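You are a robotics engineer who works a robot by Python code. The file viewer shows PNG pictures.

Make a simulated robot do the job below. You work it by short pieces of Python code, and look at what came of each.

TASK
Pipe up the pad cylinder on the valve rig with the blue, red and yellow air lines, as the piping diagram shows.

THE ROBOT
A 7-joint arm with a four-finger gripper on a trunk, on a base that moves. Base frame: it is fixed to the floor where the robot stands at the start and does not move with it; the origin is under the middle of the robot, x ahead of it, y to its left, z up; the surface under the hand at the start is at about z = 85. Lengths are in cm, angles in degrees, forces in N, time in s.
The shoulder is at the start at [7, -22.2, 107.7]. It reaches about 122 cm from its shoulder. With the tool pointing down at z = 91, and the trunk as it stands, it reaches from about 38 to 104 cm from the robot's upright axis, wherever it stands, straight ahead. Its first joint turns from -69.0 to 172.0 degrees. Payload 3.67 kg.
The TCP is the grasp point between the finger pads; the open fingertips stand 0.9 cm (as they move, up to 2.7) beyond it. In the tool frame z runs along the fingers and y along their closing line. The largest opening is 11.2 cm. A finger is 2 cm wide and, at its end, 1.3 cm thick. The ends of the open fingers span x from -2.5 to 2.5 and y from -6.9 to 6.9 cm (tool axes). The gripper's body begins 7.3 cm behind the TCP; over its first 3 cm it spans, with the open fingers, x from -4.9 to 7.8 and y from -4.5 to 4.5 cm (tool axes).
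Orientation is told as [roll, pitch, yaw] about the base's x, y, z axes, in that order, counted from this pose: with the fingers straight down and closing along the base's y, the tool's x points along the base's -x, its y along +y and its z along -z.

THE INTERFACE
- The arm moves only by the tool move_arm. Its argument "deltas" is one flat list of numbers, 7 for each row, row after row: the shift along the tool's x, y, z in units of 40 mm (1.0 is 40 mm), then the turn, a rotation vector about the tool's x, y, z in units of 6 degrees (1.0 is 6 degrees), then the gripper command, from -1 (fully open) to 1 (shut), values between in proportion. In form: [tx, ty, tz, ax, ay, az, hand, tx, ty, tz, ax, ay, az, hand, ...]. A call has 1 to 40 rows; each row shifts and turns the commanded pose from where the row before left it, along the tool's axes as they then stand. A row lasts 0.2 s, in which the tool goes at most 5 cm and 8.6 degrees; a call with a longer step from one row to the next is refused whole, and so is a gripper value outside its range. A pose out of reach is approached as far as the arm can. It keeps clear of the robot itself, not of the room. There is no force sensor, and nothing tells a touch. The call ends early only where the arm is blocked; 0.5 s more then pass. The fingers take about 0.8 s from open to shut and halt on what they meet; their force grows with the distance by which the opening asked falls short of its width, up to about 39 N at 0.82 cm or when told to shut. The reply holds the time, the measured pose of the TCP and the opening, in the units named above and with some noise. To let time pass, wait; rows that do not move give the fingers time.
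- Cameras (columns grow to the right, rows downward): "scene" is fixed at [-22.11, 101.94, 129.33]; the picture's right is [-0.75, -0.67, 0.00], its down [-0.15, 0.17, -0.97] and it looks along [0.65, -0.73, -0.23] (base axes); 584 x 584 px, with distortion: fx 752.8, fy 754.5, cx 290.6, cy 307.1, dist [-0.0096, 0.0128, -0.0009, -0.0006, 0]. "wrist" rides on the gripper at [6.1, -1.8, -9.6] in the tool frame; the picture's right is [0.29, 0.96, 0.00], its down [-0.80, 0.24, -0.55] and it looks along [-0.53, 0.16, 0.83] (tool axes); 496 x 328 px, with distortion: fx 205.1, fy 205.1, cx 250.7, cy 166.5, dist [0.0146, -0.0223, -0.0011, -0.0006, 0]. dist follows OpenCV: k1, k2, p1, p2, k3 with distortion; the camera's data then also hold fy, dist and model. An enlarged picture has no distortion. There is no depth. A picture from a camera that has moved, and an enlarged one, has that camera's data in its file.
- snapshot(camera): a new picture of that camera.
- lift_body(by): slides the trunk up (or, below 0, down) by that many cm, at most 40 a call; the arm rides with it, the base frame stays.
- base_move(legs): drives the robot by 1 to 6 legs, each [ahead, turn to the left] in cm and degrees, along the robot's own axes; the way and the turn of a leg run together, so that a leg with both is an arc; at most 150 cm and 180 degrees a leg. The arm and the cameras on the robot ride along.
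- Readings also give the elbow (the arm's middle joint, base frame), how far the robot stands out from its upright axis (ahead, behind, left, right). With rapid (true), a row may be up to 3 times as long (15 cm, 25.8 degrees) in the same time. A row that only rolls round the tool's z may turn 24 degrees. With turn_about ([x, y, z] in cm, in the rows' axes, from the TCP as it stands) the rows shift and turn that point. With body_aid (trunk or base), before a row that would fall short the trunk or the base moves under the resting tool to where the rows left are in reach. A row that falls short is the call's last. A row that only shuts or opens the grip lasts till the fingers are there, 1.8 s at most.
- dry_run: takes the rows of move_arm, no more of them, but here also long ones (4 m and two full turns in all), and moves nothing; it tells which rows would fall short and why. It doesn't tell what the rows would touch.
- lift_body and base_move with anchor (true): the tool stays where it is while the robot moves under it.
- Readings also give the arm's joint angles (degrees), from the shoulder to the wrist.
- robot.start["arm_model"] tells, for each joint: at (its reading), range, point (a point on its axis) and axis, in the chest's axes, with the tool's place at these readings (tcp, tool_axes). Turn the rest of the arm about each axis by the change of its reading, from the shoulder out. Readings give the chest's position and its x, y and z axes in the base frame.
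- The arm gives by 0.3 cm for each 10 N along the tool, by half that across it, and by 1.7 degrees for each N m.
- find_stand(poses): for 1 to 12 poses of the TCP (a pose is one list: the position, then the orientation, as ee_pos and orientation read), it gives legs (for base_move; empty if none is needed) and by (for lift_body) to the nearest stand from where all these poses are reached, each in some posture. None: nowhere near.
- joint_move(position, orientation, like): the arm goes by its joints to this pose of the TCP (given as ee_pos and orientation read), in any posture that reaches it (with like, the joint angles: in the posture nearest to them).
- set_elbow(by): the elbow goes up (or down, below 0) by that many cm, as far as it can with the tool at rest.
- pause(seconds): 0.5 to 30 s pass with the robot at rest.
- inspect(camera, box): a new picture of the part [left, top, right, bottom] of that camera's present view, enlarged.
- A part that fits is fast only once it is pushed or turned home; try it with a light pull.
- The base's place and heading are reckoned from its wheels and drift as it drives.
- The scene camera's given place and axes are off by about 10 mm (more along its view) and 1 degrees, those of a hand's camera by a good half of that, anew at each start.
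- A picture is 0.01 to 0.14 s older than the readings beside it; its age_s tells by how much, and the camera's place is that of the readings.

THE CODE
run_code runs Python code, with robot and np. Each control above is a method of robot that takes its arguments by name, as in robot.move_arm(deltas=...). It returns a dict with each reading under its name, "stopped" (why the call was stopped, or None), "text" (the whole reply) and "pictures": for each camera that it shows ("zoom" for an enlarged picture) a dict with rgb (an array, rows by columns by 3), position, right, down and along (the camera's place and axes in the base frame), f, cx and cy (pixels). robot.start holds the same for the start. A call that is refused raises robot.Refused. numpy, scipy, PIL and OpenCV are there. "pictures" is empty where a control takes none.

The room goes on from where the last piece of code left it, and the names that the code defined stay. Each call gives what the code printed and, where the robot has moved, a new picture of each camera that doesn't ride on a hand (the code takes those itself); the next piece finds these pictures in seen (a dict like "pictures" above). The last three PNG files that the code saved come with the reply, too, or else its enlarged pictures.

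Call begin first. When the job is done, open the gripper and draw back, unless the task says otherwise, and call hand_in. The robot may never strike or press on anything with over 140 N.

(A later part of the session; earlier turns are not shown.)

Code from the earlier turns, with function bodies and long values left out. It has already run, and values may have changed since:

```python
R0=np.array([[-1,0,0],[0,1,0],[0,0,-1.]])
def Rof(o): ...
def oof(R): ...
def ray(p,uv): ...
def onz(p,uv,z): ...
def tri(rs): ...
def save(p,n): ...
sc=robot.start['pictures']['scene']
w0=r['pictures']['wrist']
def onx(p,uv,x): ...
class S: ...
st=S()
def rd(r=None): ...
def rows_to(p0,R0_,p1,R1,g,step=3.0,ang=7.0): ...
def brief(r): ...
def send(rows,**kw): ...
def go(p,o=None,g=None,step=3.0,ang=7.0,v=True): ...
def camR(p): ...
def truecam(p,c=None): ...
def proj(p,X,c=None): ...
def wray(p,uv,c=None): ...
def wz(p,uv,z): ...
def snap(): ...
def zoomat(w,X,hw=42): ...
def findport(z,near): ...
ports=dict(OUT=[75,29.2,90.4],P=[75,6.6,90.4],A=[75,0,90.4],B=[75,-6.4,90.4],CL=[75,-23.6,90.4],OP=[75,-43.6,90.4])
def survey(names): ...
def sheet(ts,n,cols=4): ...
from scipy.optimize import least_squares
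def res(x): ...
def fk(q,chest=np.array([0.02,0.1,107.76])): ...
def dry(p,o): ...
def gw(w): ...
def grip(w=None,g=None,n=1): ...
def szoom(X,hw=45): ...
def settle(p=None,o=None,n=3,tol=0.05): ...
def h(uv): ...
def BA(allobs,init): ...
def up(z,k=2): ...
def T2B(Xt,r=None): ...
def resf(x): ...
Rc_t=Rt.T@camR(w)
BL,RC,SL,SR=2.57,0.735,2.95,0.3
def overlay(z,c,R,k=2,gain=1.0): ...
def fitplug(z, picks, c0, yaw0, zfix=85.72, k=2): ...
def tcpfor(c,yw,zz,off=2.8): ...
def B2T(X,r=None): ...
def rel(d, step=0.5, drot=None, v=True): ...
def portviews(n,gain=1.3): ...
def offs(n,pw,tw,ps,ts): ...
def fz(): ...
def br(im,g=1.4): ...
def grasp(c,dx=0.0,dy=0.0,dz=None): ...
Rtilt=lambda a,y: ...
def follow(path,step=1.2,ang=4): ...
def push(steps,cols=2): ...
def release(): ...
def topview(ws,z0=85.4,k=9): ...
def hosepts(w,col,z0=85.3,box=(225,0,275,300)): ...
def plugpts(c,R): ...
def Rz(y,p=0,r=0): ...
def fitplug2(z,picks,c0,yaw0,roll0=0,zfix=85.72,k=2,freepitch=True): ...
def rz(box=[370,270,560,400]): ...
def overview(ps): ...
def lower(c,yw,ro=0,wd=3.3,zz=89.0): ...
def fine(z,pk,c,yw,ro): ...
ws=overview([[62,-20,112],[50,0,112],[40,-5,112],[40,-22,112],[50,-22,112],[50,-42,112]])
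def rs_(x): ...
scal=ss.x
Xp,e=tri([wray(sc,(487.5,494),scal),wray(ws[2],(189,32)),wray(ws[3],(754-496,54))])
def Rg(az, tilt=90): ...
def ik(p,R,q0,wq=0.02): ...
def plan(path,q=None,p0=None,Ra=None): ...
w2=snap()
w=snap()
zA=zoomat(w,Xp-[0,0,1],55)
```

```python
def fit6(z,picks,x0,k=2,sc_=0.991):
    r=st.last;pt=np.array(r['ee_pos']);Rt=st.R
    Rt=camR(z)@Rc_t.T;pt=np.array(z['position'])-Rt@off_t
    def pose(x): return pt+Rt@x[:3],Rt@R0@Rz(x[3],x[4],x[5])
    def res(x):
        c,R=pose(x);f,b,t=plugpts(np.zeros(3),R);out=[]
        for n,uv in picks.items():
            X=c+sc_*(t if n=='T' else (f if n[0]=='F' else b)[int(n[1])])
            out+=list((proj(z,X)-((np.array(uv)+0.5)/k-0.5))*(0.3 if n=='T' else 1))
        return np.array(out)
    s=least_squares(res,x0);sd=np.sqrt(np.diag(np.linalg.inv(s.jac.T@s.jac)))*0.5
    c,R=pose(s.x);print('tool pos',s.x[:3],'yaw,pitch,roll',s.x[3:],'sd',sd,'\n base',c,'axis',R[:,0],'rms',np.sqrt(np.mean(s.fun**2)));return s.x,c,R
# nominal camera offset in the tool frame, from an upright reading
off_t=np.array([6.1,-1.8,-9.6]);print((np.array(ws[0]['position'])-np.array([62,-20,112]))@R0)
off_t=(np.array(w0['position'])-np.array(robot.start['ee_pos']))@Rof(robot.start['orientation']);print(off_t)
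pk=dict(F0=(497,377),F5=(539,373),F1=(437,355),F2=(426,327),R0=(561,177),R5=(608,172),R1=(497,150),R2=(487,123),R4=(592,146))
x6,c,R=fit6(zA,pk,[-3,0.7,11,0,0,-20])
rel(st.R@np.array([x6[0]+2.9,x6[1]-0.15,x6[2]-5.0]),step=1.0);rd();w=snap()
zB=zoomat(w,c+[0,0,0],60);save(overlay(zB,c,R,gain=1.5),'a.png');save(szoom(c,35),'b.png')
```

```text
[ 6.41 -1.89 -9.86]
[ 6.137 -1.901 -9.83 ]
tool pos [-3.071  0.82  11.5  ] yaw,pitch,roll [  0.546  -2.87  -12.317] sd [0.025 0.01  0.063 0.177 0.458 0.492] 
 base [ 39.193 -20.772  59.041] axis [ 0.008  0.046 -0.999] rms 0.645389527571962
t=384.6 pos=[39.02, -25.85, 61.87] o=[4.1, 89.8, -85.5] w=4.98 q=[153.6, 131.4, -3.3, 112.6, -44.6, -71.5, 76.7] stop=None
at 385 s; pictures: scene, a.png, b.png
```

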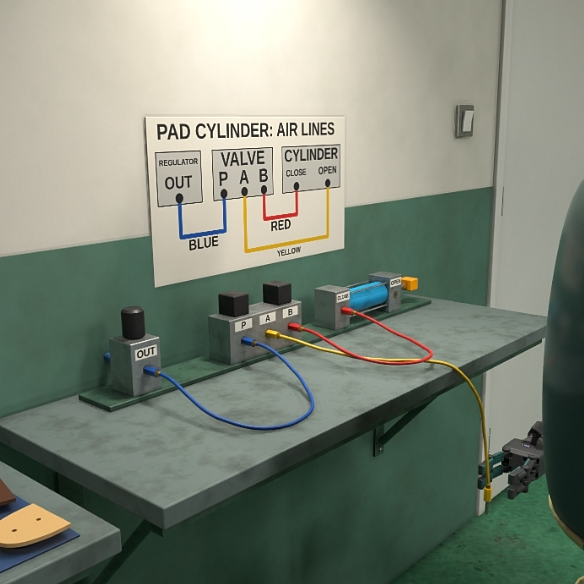

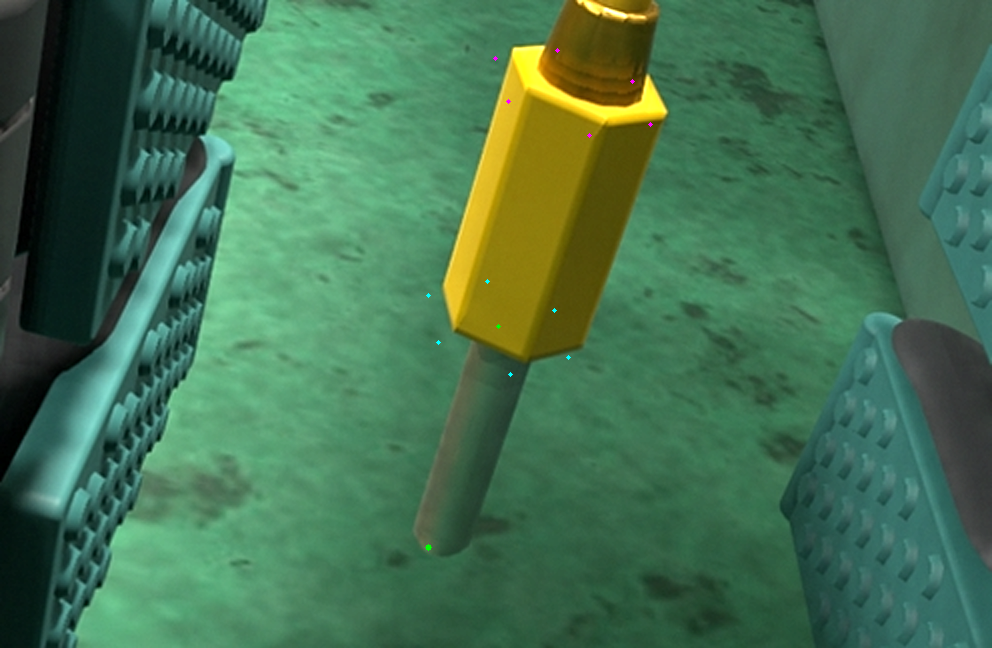

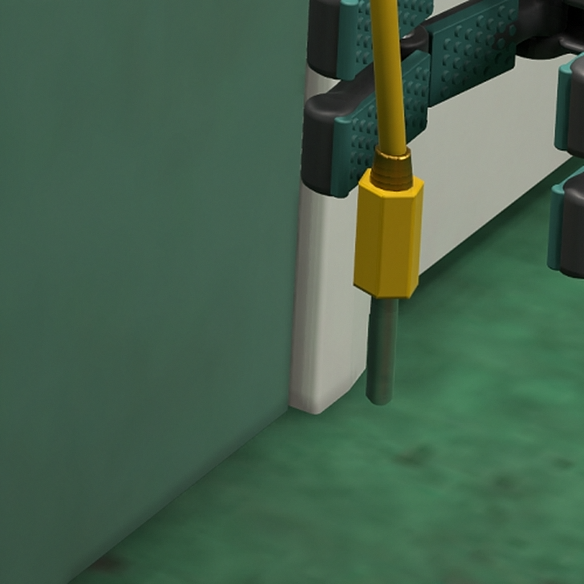

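```python
pk=dict(F0=(526,362),F5=(583,348),F1=(454,331),F2=(444,286),R0=(605,123),R5=(667,115),R1=(524,88),R2=(512,48),R4=(648,73))
x6,c,R=fit6(zB,pk,x6-[0,0.6,6.5,0,0,0])
dR=R0@Rz(x6[3],x6[4]*0.9,0)@R0.T          # turn in the tool's own axes
Rn=st.R@dR;pn=st.p+st.R@(x6[:3]-dR@np.array([-2.9,0.15,2.0]))
st.g=gw(3.2)
follow([(pn-Rn[:,2]*2.5,Rn),(pn,Rn)],step=0.7,ang=2);rd()
zC=fz();save(br(up(zC),1.5),'a.png');save(szoom(c,35),'b.png')
```

```text
tool pos [-2.822  0.185  4.867] yaw,pitch,roll [  0.586  -2.294 -11.321] sd [0.022 0.007 0.037 0.14  0.332 0.365] 
 base [ 39.309 -20.761  59.179] axis [ 0.009  0.035 -0.999] rms 0.40164954455678287
t=386.7 pos=[39.2, -23.15, 61.67] o=[155.2, 88.2, 65.5] w=3.18 q=[155.2, 132.9, -6.1, 113.2, -44.8, -70.0, 76.0] stop=None
at 387 s; pictures: scene, a.png, b.png
```

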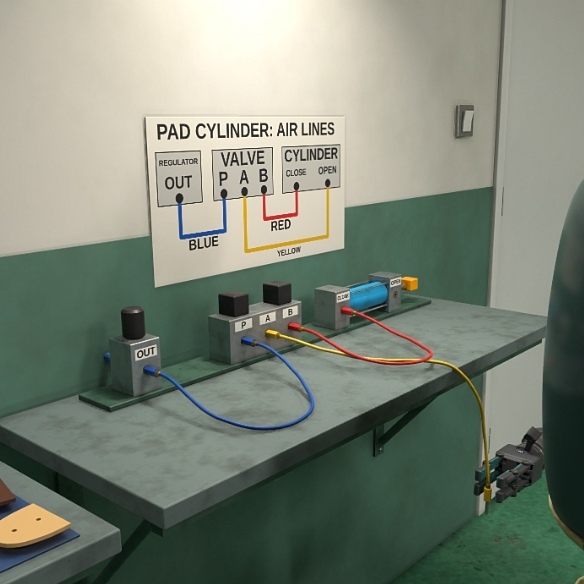

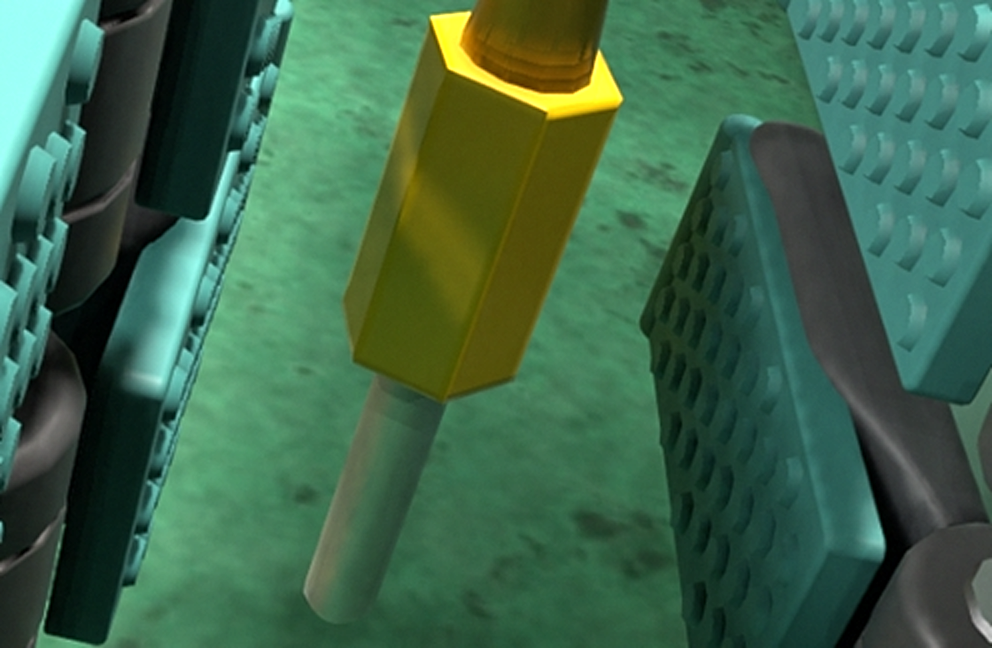

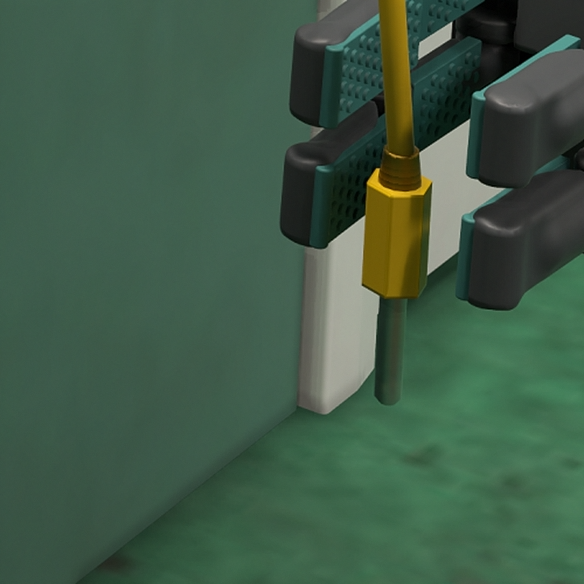

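```python
pk=dict(F0=(443,401),F5=(515,379),F1=(354,361),F2=(344,305),R0=(547,112),R5=(622,101),R1=(445,68),R2=(430,17),R4=(600,52))
x6,c,R=fit6(zC,pk,[-2.9,0.15,2,0,0,-11])
rel(st.R@(x6[:3]-np.array([-2.9,0.15,2.0])),step=0.5);rd()
grip(2.2,n=2);grip(1.7,n=2);grip(g=1,n=4);rd()
zC=fz();save(br(up(zC),1.5),'a.png');save(szoom(c,35),'b.png')
```

```text
tool pos [-2.962  0.049  2.25 ] yaw,pitch,roll [ -0.471   1.729 -10.686] sd [0.018 0.005 0.024 0.115 0.264 0.289] 
 base [ 39.293 -20.625  59.061] axis [ 0.003 -0.001 -1.   ] rms 0.8200814167362592
t=387.8 pos=[39.15, -22.9, 61.77] o=[154.9, 88.2, 65.4] w=3.18 q=[155.1, 133.4, -5.9, 113.4, -45.4, -70.1, 76.5] stop=None
t=389.1 pos=[39.14, -22.93, 61.76] o=[155.4, 88.1, 65.9] w=2.21 q=[155.1, 133.4, -5.9, 113.4, -45.3, -70.1, 76.4] stop=None
t=389.9 pos=[39.12, -23.01, 61.86] o=[155.9, 88.2, 66.3] w=1.71 q=[155.1, 133.4, -5.9, 113.4, -45.3, -70.1, 76.4] stop=None
t=391.2 pos=[39.09, -22.95, 61.85] o=[156.5, 88.1, 66.8] w=1.44 q=[155.0, 133.4, -5.9, 113.5, -45.2, -70.1, 76.4] stop=None
at 392 s; pictures: scene, a.png, b.png
```

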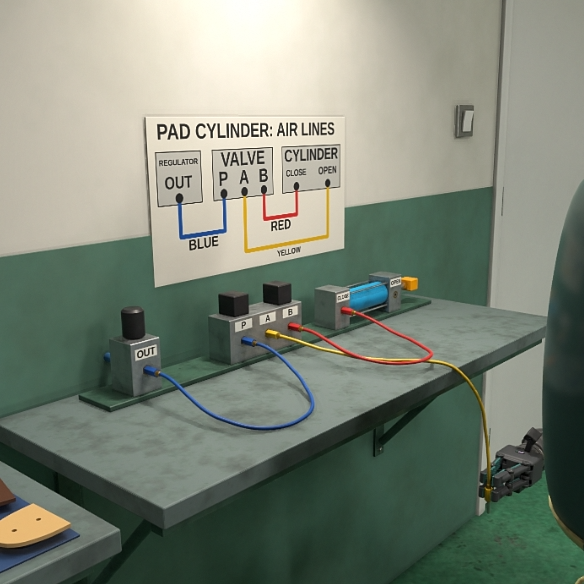

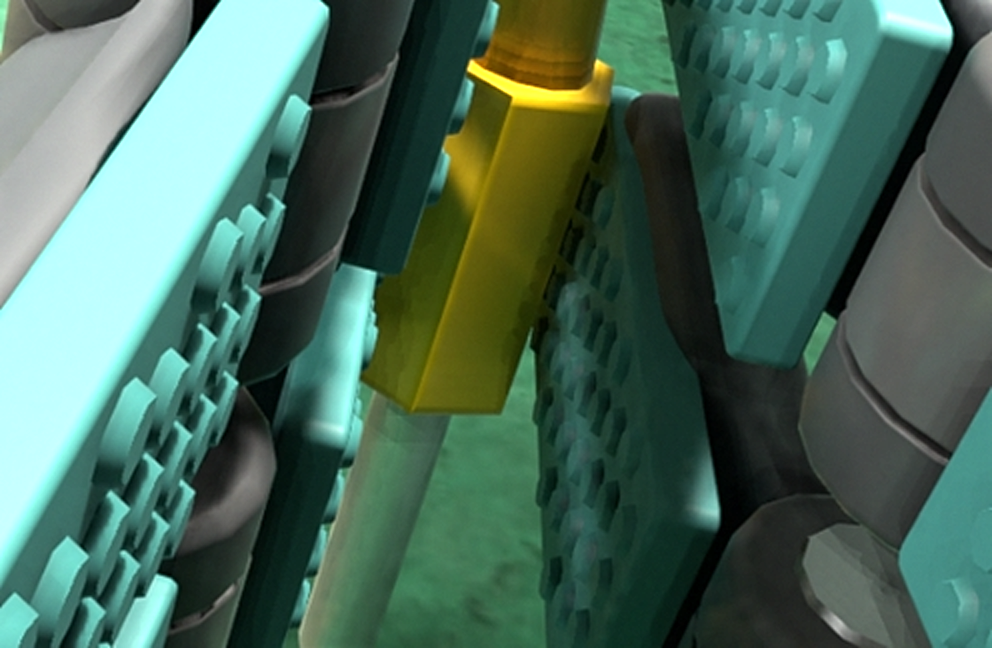

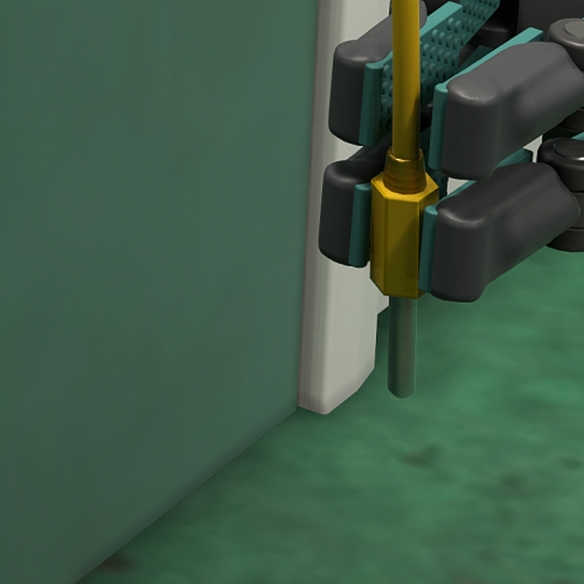

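```python
ok=follow([([38,-25,67],Rg(90,80)),([37.5,-30,75],Rg(90,60))],step=1.2,ang=4);print(st.last['elbow'])
if ok: ok=follow([([38,-36,85],Rg(90,32)),([41,-40,93.5],Rg(90,6))],step=1.2,ang=4);print(st.last['elbow'])
save(up(snap()),'a.png')
```

```text
t=394.8 pos=[37.61, -30.64, 75.12] o=[0.6, 59.6, -89.2] w=1.44 q=[130.2, 112.6, 28.5, 133.5, -58.1, -60.8, 100.2] stop=None
[-4.83, -70.6, 93.42]
t=399.1 pos=[41.16, -40.45, 93.57] o=[0.3, 5.7, -89.8] w=1.44 q=[128.6, 95.9, 66.1, 141.0, -77.3, -97.6, 137.4] stop=None
[6.37, -74.21, 105.19]
at 399 s; pictures: scene, a.png
```

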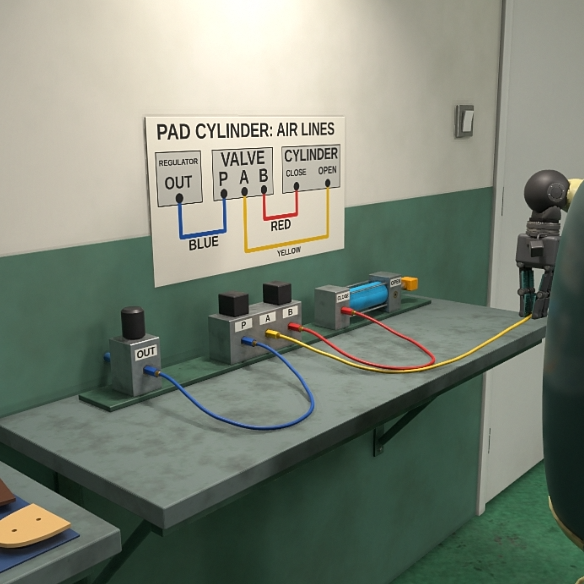

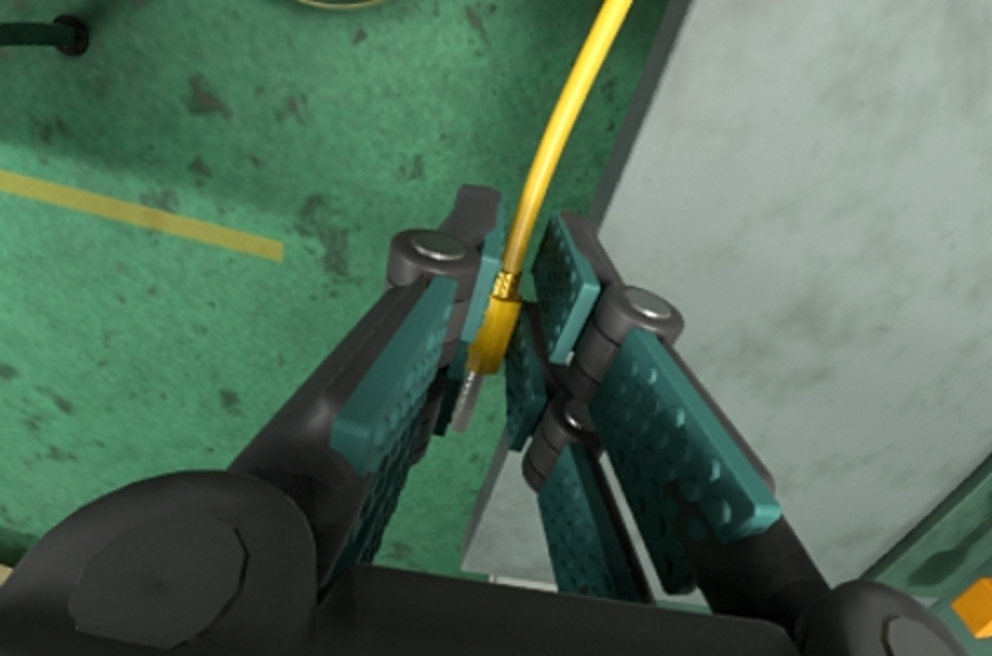

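```python
ok=follow([([50,-43,93],[0,0,-75]),([59,-43,93],[0,0,-45])],step=1.2,ang=4)
if ok: ok=follow([([64,-43.3,93],[0,0,-15]),([66,-43.3,92.3],[0,0,0])],step=1.0,ang=3)
go([66.5,-43.3,92.2],[0,0,0]);rd()
zC=robot.inspect(camera='wrist',box=[190,138,304,222])['pictures']['zoom'];save(br(up(zC),1.5),'a.png')
u,v=proj(sc,np.array([72.5,-43.3,90.5]),scal);zD=robot.inspect(camera='scene',box=[int(u-30),int(v-30),int(u+30),int(v+30)])['pictures']['zoom'];save(br(zD['rgb']),'b.png')
```

```text
t=402.8 pos=[59.11, -43.42, 93.29] o=[-0.1, -0.3, -44.9] w=1.44 q=[124.3, 76.6, 60.9, 119.8, -81.7, -90.2, 86.1] stop=None
t=406.3 pos=[66.01, -43.47, 92.43] o=[-0.2, -0.2, 0.4] w=1.44 q=[120.6, 70.0, 61.3, 110.6, -80.9, -86.8, 37.4] stop=None
t=406.8 pos=[66.66, -43.24, 92.14] o=[0.1, 0.1, -0.2] w=1.44 q=[120.2, 69.3, 61.2, 109.8, -80.3, -86.4, 37.6] stop=None
at 407 s; pictures: scene, a.png, b.png
```

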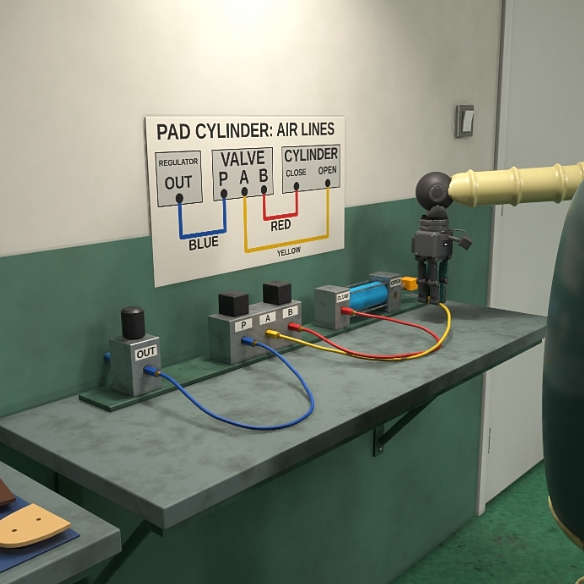

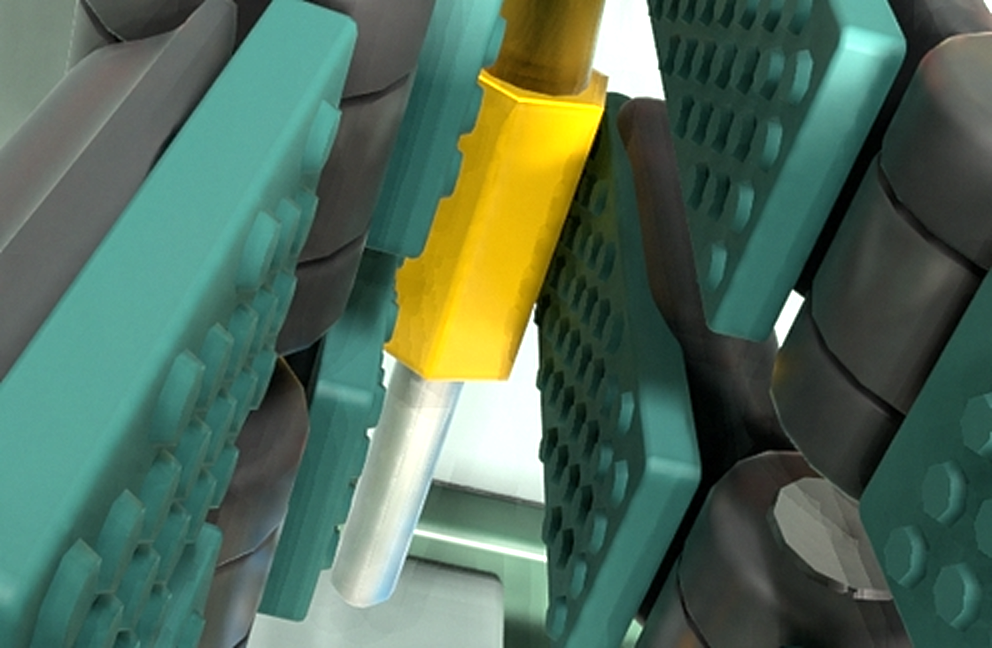

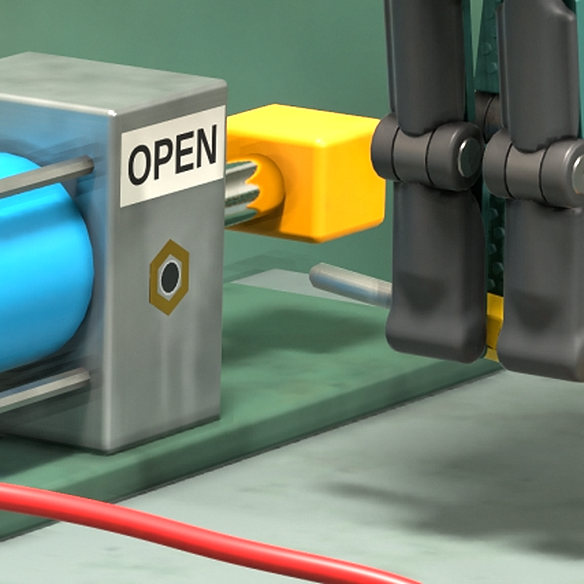

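```python
pk=dict(F0=(428,380),F5=(508,379),F1=(385,350),R0=(518,100),R5=(604,105),R1=(480,82),R4=(607,77),T=(363,589))
x6,c,R=fit6(zC,pk,[-2.9,0.15,2,0,5,5])
# stem direction as the crossing of the two cameras' planes
def pl(r1,r2): n=np.cross(r1[1],r2[1]);return n/np.linalg.norm(n)
n1=pl(wray(zC,h((428,390))),wray(zC,h((365,575))));n2=pl(wray(zD,(388,295),scal),wray(zD,(320,276),scal))
a=np.cross(n1,n2);a*=np.sign(a[0])/np.linalg.norm(a);print(a,'pitch',np.degrees(np.arcsin(a[2])),'yaw',np.degrees(np.arctan2(a[1],a[0])))
o,dp=ray(zD,(169,277));o_=ports['OP']-dp*np.dot(ports['OP']-o,dp);d=ray(zD,(171,95))[1];print('block top',o_+d*(ports['OP'][0]-o_[0])/d[0])
```

```text
tool pos [-3.277  0.175  2.33 ] yaw,pitch,roll [-0.811 11.751  6.237] sd [0.023 0.008 0.029 0.149 0.426 0.483] 
 base [ 69.725 -43.158  89.806] axis [ 0.979 -0.019  0.203] rms 4.91458169366993
[ 0.996 -0.018  0.09 ] pitch 5.164383910175441 yaw -1.05266898463813
block top [ 76.247 -43.087  94.571]
at 407 s; pictures: none, as the robot has not moved
```

```python
pk=dict(F0=(428,380),F5=(508,379),R0=(518,100),R5=(604,105),R4=(607,77),F1=(385,350),T=(363,589))
x6,c,R=fit6(zC,pk,[-2.9,0.15,2,0,5,5])
Rn=Rof([0,5.5,0.7]);tip_t=x6[:3]+R0@Rz(*x6[3:])@np.array([SL,0,0]);print('tip in tool',tip_t)
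pn=ports['OP']+[-2.5,0,0]-Rn@tip_t;print(pn)
follow([(pn,Rn)],step=0.5,ang=1.5);rd()
zC=robot.inspect(camera='wrist',box=[190,150,304,234])['pictures']['zoom'];save(br(up(zC),1.3),'a.png')
u,v=proj(sc,np.array([73.5,-43.3,90.5]),scal);zD=robot.inspect(camera='scene',box=[int(u-24),int(v-24),int(u+24),int(v+24)])['pictures']['zoom'];save(br(zD['rgb']),'b.png')
```

```text
tool pos [-2.998  0.119  1.98 ] yaw,pitch,roll [0.989 9.246 8.139] sd [0.024 0.008 0.031 0.158 0.422 0.471] 
 base [ 69.446 -43.215  90.156] axis [0.987 0.012 0.16 ] rms 2.955150967245962
tip in tool [-5.91   0.169  1.506]
[ 68.011 -43.501  92.1  ]
t=408.5 pos=[68.01, -43.53, 92.15] o=[-0.1, 5.3, 0.6] w=1.44 q=[119.3, 65.7, 60.5, 104.7, -76.5, -89.2, 34.7] stop=None
at 409 s; pictures: scene, a.png, b.png
```

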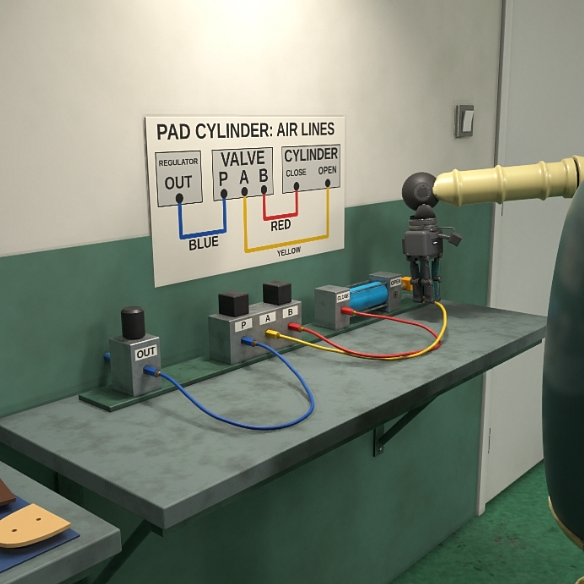

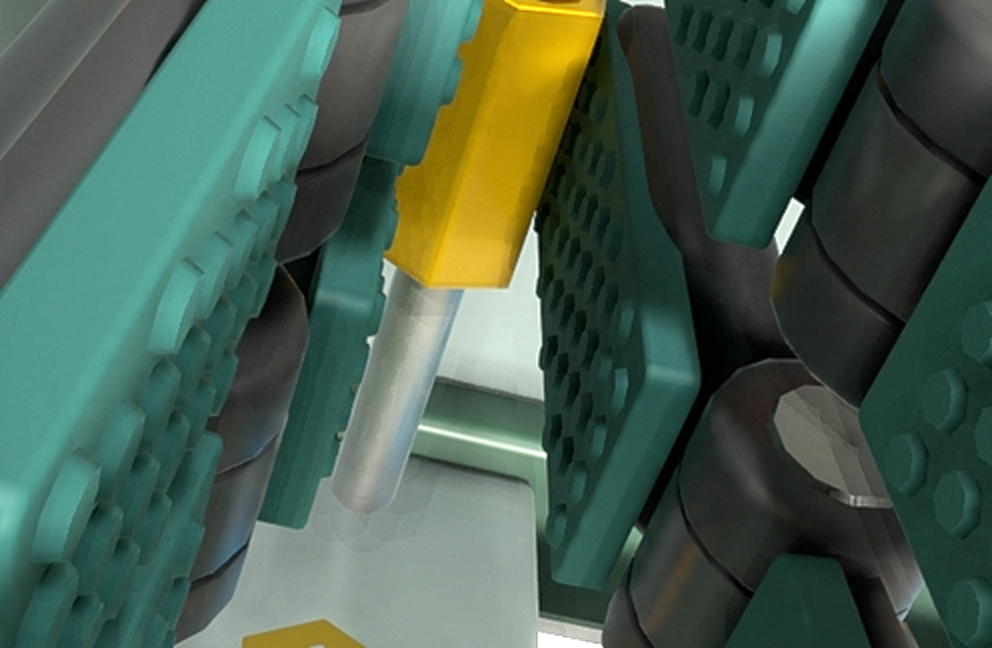

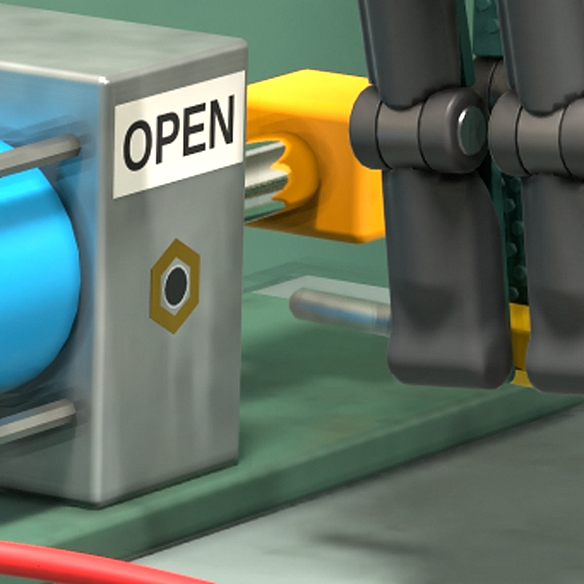

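```python
n1=pl(wray(zC,h((429,300))),wray(zC,h((364,485))));n2=pl(wray(zD,(388,319),scal),wray(zD,(303,302.5),scal))
a=np.cross(n1,n2);a*=np.sign(a[0])/np.linalg.norm(a);print('pitch',np.degrees(np.arcsin(a[2])),'yaw',np.degrees(np.arctan2(a[1],a[0])))
for e in (((0,490),(103,505)),((0,67),(105,80))):
    n=pl(wray(zD,e[0],scal),wray(zD,e[1],scal));print('edge pitch',np.degrees(np.arctan(-n[0]/n[2])))
Rn=Rof([0,7.8,0.5]);pn=st.p+st.R@tip_t-Rn@tip_t+[1.4,0,0]
follow([(pn,Rn)],step=0.5,ang=1.5);portviews('OP');
```

```text
pitch 0.9260198561526917 yaw -0.9786616761450813
edge pitch -2.162191082196157
edge pitch -1.4261590670461048
t=410.4 pos=[69.57, -43.72, 92.29] o=[0.0, 7.8, 0.5] w=1.44 q=[118.7, 63.3, 60.2, 101.0, -74.2, -90.6, 33.2] stop=None
port wrist (array([451.653, 470.324]), array([454.171, 463.945])) pred [446.564 470.525] port scene (array([259.591, 261.092]), array([260.599, 261.406]))
at 411 s; pictures: scene, a.png, b.png
```

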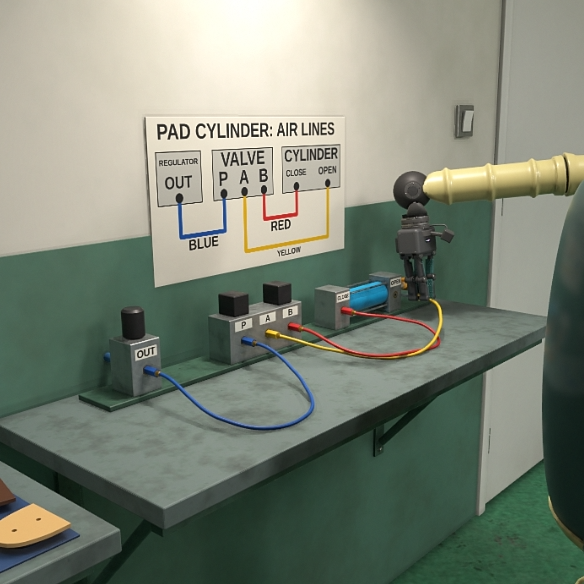

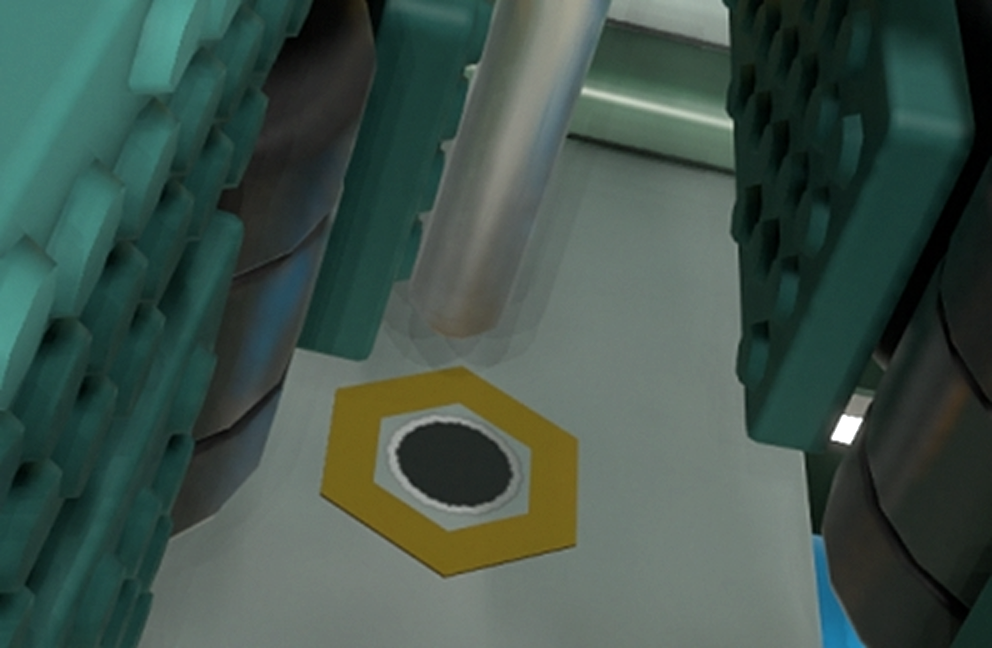

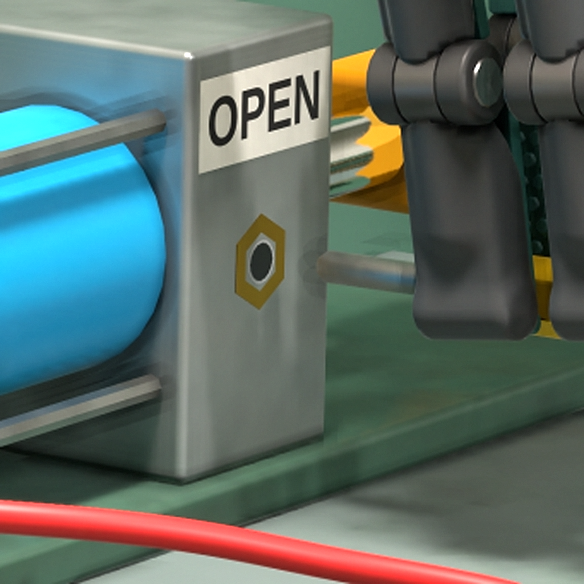

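```python
d=offs('OP',(453,467),(459,319),(260,261),(324,266))
rel([-d[0]-0.35,-d[1],-d[2]]);portviews('OP');
```

```text
tip-port [-1.26  -0.278  0.065] miss [0.036 0.036]
line y,z [-0.262  0.05 ]
t=411.6 pos=[70.47, -43.35, 92.21] o=[0.0, 7.8, 0.5] w=1.44 q=[118.4, 62.2, 60.1, 99.9, -73.8, -90.2, 33.0] stop=None
port wrist None pred [446.195 480.903] port scene None
at 412 s; pictures: scene, a.png, b.png
```

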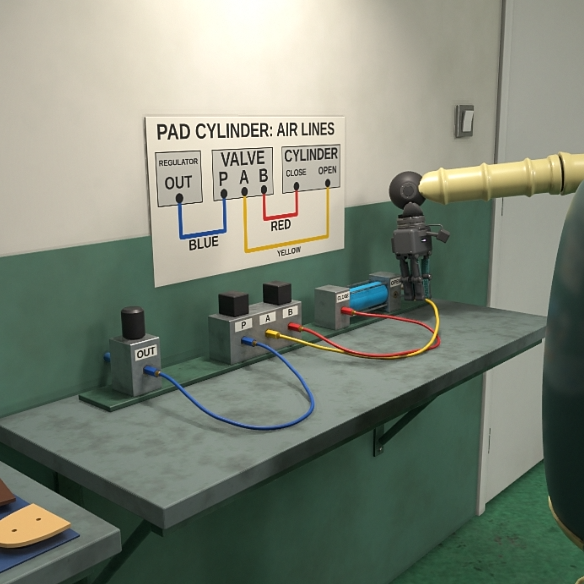

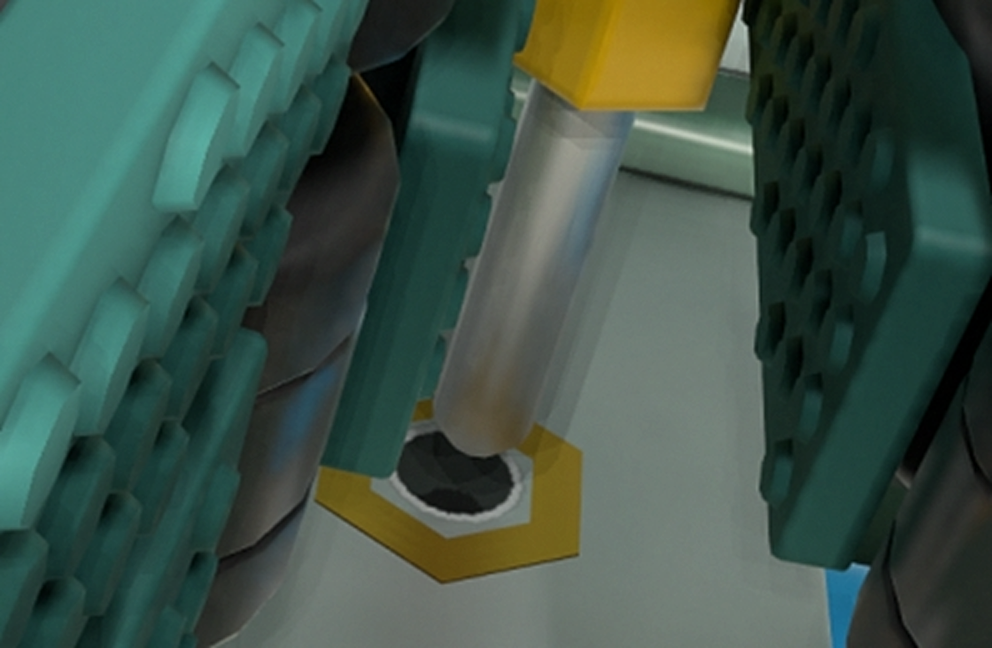

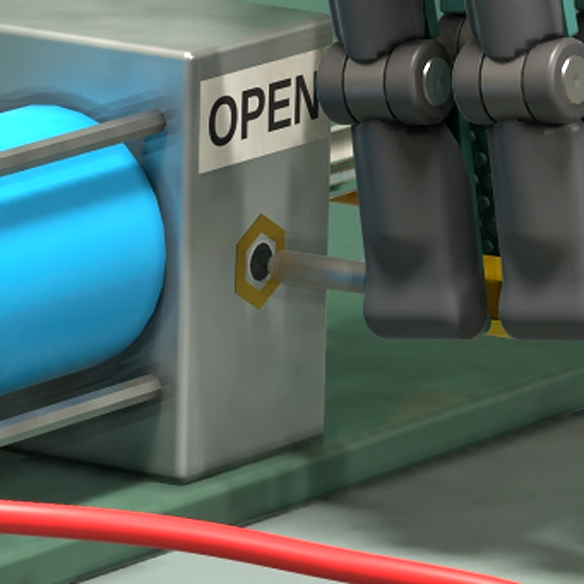

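```python
d=offs('OP',(455,474),(482,438),(260,261),(275,265))
rel([0,-d[1]*0.8,-d[2]*0.8])
FB=[200,146,296,220]
push([0.8,0.9,0.6,0.5])
save(szoom(ports['OP']+[-1,0,2],25),'b.png')
```

```text
tip-port [-0.365  0.074  0.011] miss [0.036 0.036]
line y,z [ 0.091 -0.004]
t=412.5 pos=[70.53, -43.27, 92.28] o=[0.0, 7.8, 0.5] w=1.44 q=[118.4, 62.2, 60.1, 99.8, -73.9, -90.1, 32.9] stop=None
0.8 t=414.3 pos=[71.24, -43.27, 92.33] o=[-0.1, 7.6, 0.3] w=1.44 q=[117.5, 61.6, 60.9, 98.7, -74.0, -90.3, 32.6] stop=None
0.9 t=415.8 pos=[72.0, -43.28, 92.36] o=[0.0, 7.7, 0.4] w=1.44 q=[117.3, 60.8, 60.8, 97.4, -73.6, -90.2, 32.0] stop=None
0.6 t=417.2 pos=[72.62, -43.38, 92.41] o=[-0.1, 7.9, 0.2] w=1.44 q=[117.1, 60.1, 60.6, 96.4, -73.3, -90.1, 31.7] stop=None
0.5 t=418.3 pos=[72.85, -43.37, 92.3] o=[0.0, 8.2, 0.3] w=1.44 q=[117.0, 59.7, 60.5, 95.8, -73.0, -90.2, 31.3] stop=None
at 418 s; pictures: scene, a.png, b.png
```

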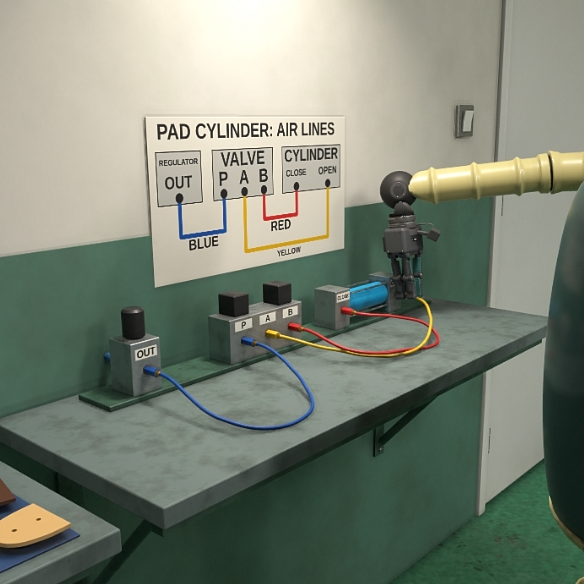

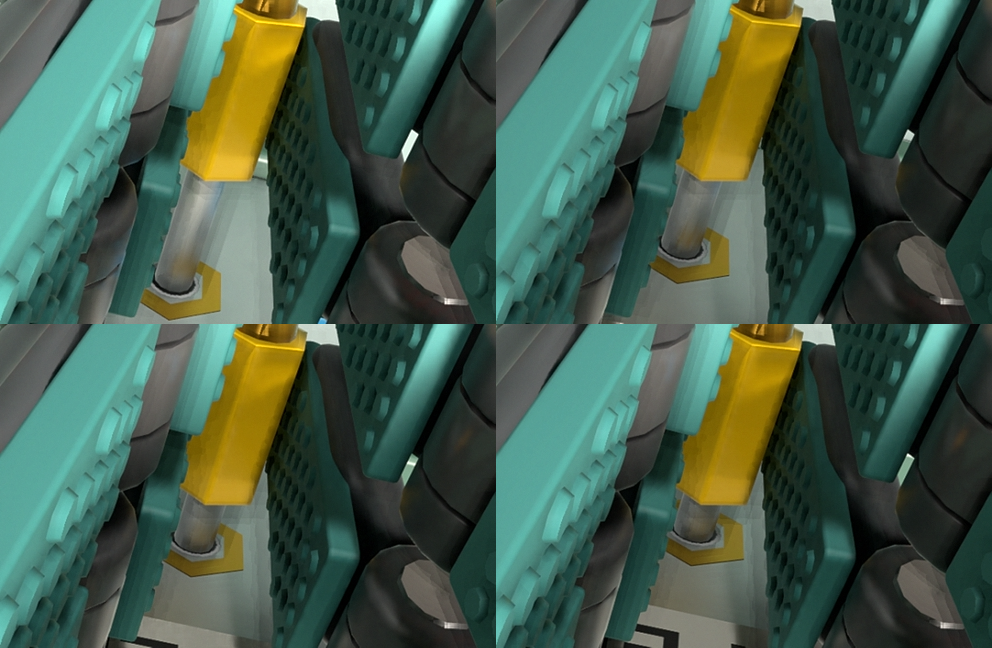

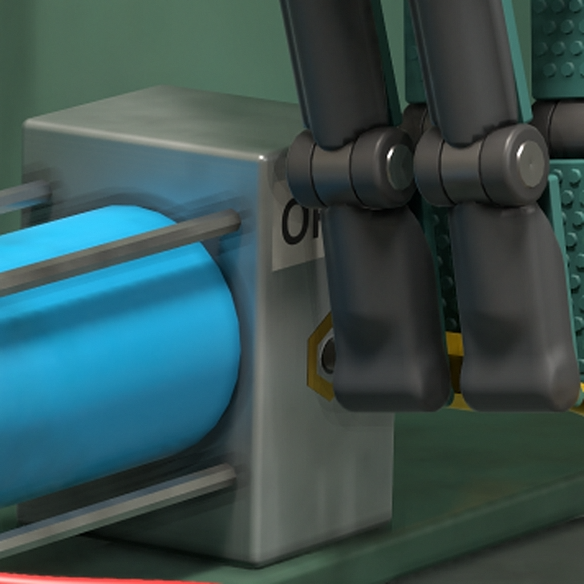

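```python
rel([0.3,0,0],step=0.2);rd();rel([-0.3,0,0],step=0.2);rd();t1=br(fz()['rgb'])
grip(2.6,n=3);rd();t2=br(fz()['rgb'])
Rn=Rof([0,0,0]);pn=st.p+st.R@np.array([-3.0,0.12,2.0])-Rn@np.array([-3.0,0.12,2.1])
follow([(pn,Rn)],step=0.3,ang=1.5);rd()
FB=[200,140,296,214];zC=fz();save(br(up(zC),1.3),'a.png');sheet([t1,t2],'c.png',2)
save(szoom(ports['OP']+[-1,0,1],25),'b.png')
```

```text
t=419.1 pos=[73.3, -43.32, 92.26] o=[-0.1, 7.9, 0.2] w=1.44 q=[116.9, 59.3, 60.5, 95.2, -73.0, -90.0, 31.2] stop=None
t=420.2 pos=[73.3, -43.32, 92.25] o=[-0.1, 7.8, 0.2] w=1.44 q=[117.0, 59.4, 60.4, 95.4, -73.1, -89.9, 31.3] stop=None
t=421.7 pos=[73.43, -43.23, 92.42] o=[0.0, 7.8, 0.2] w=2.59 q=[117.1, 59.4, 60.5, 95.4, -73.1, -89.9, 31.3] stop=None
t=423.7 pos=[72.95, -43.29, 92.08] o=[-0.3, 0.0, -0.2] w=2.59 q=[117.6, 62.9, 61.5, 100.6, -78.8, -84.5, 34.3] stop=None
at 424 s; pictures: scene, a.png, c.png, b.png
```

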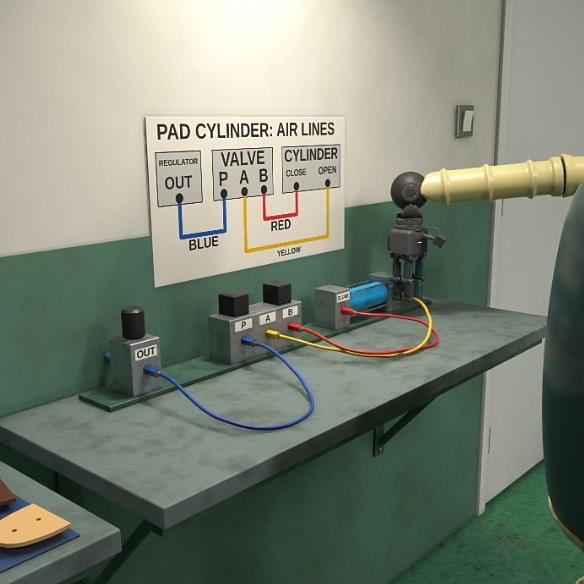

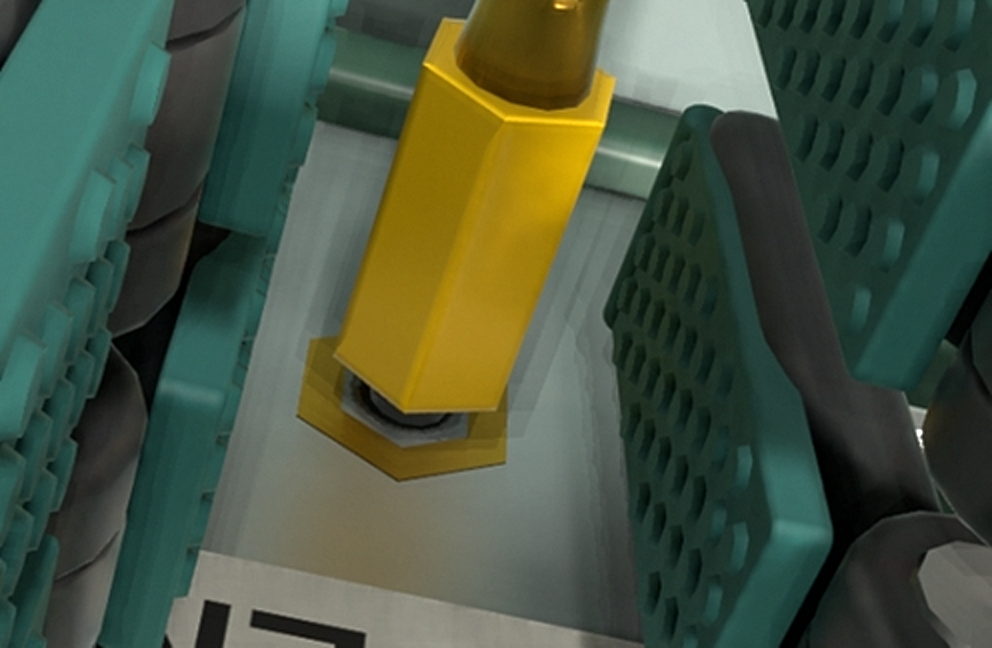

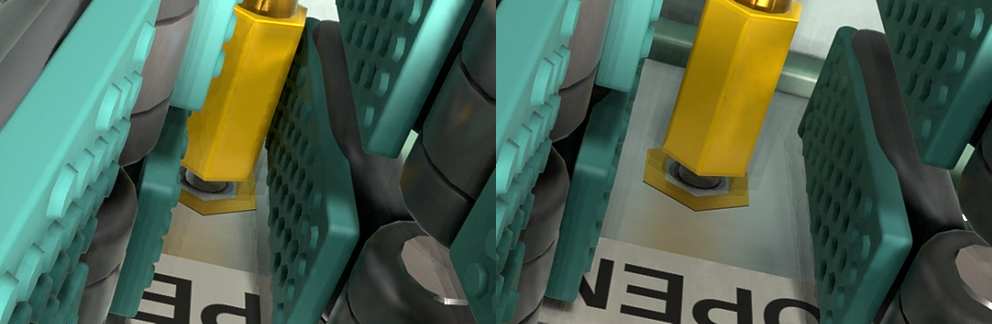

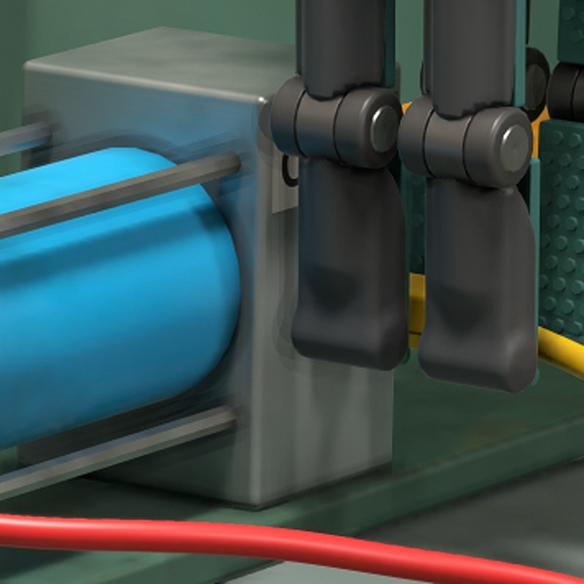

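```python
rel([0,-0.07,0]);grip(1.8,n=2);grip(g=1,n=4);rd()
push([0.4,0.3,0.2,0.15,-0.5,-0.4],cols=3)
```

```text
t=424.5 pos=[72.94, -43.32, 92.09] o=[-0.2, 0.1, -0.2] w=2.59 q=[117.6, 62.9, 61.4, 100.6, -78.8, -84.5, 34.2] stop=None
t=425.3 pos=[73.04, -43.49, 92.07] o=[-0.2, 0.1, -0.2] w=1.79 q=[117.6, 62.9, 61.4, 100.5, -78.7, -84.4, 34.1] stop=None
t=426.6 pos=[72.92, -43.48, 92.05] o=[0.0, 0.1, 0.0] w=1.46 q=[117.6, 62.9, 61.4, 100.5, -78.6, -84.4, 34.0] stop=None
0.4 t=428.1 pos=[72.96, -43.47, 92.08] o=[0.0, 0.3, -0.1] w=1.46 q=[117.5, 62.7, 61.3, 100.1, -78.3, -84.6, 33.8] stop=None
0.3 t=429.4 pos=[73.44, -43.38, 92.06] o=[0.1, 0.5, -0.1] w=1.46 q=[117.4, 62.3, 61.3, 99.5, -78.1, -84.6, 33.5] stop=None
0.2 t=430.4 pos=[73.5, -43.34, 92.04] o=[0.1, 0.5, -0.2] w=1.46 q=[117.4, 62.1, 61.2, 99.3, -78.0, -84.5, 33.4] stop=None
0.15 t=431.4 pos=[73.51, -43.34, 92.06] o=[0.0, 0.8, 0.1] w=1.46 q=[117.4, 62.0, 61.2, 99.1, -77.8, -84.7, 33.3] stop=None
-0.5 t=432.6 pos=[73.49, -43.32, 92.01] o=[-0.1, 0.2, -0.2] w=1.46 q=[117.6, 62.3, 61.0, 99.7, -78.3, -84.2, 33.8] stop=None
-0.4 t=433.8 pos=[73.4, -43.41, 91.97] o=[0.0, -0.2, -0.1] w=1.46 q=[117.8, 62.6, 61.0, 100.1, -78.6, -83.9, 33.8] stop=None
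at 434 s; pictures: scene, a.png
```

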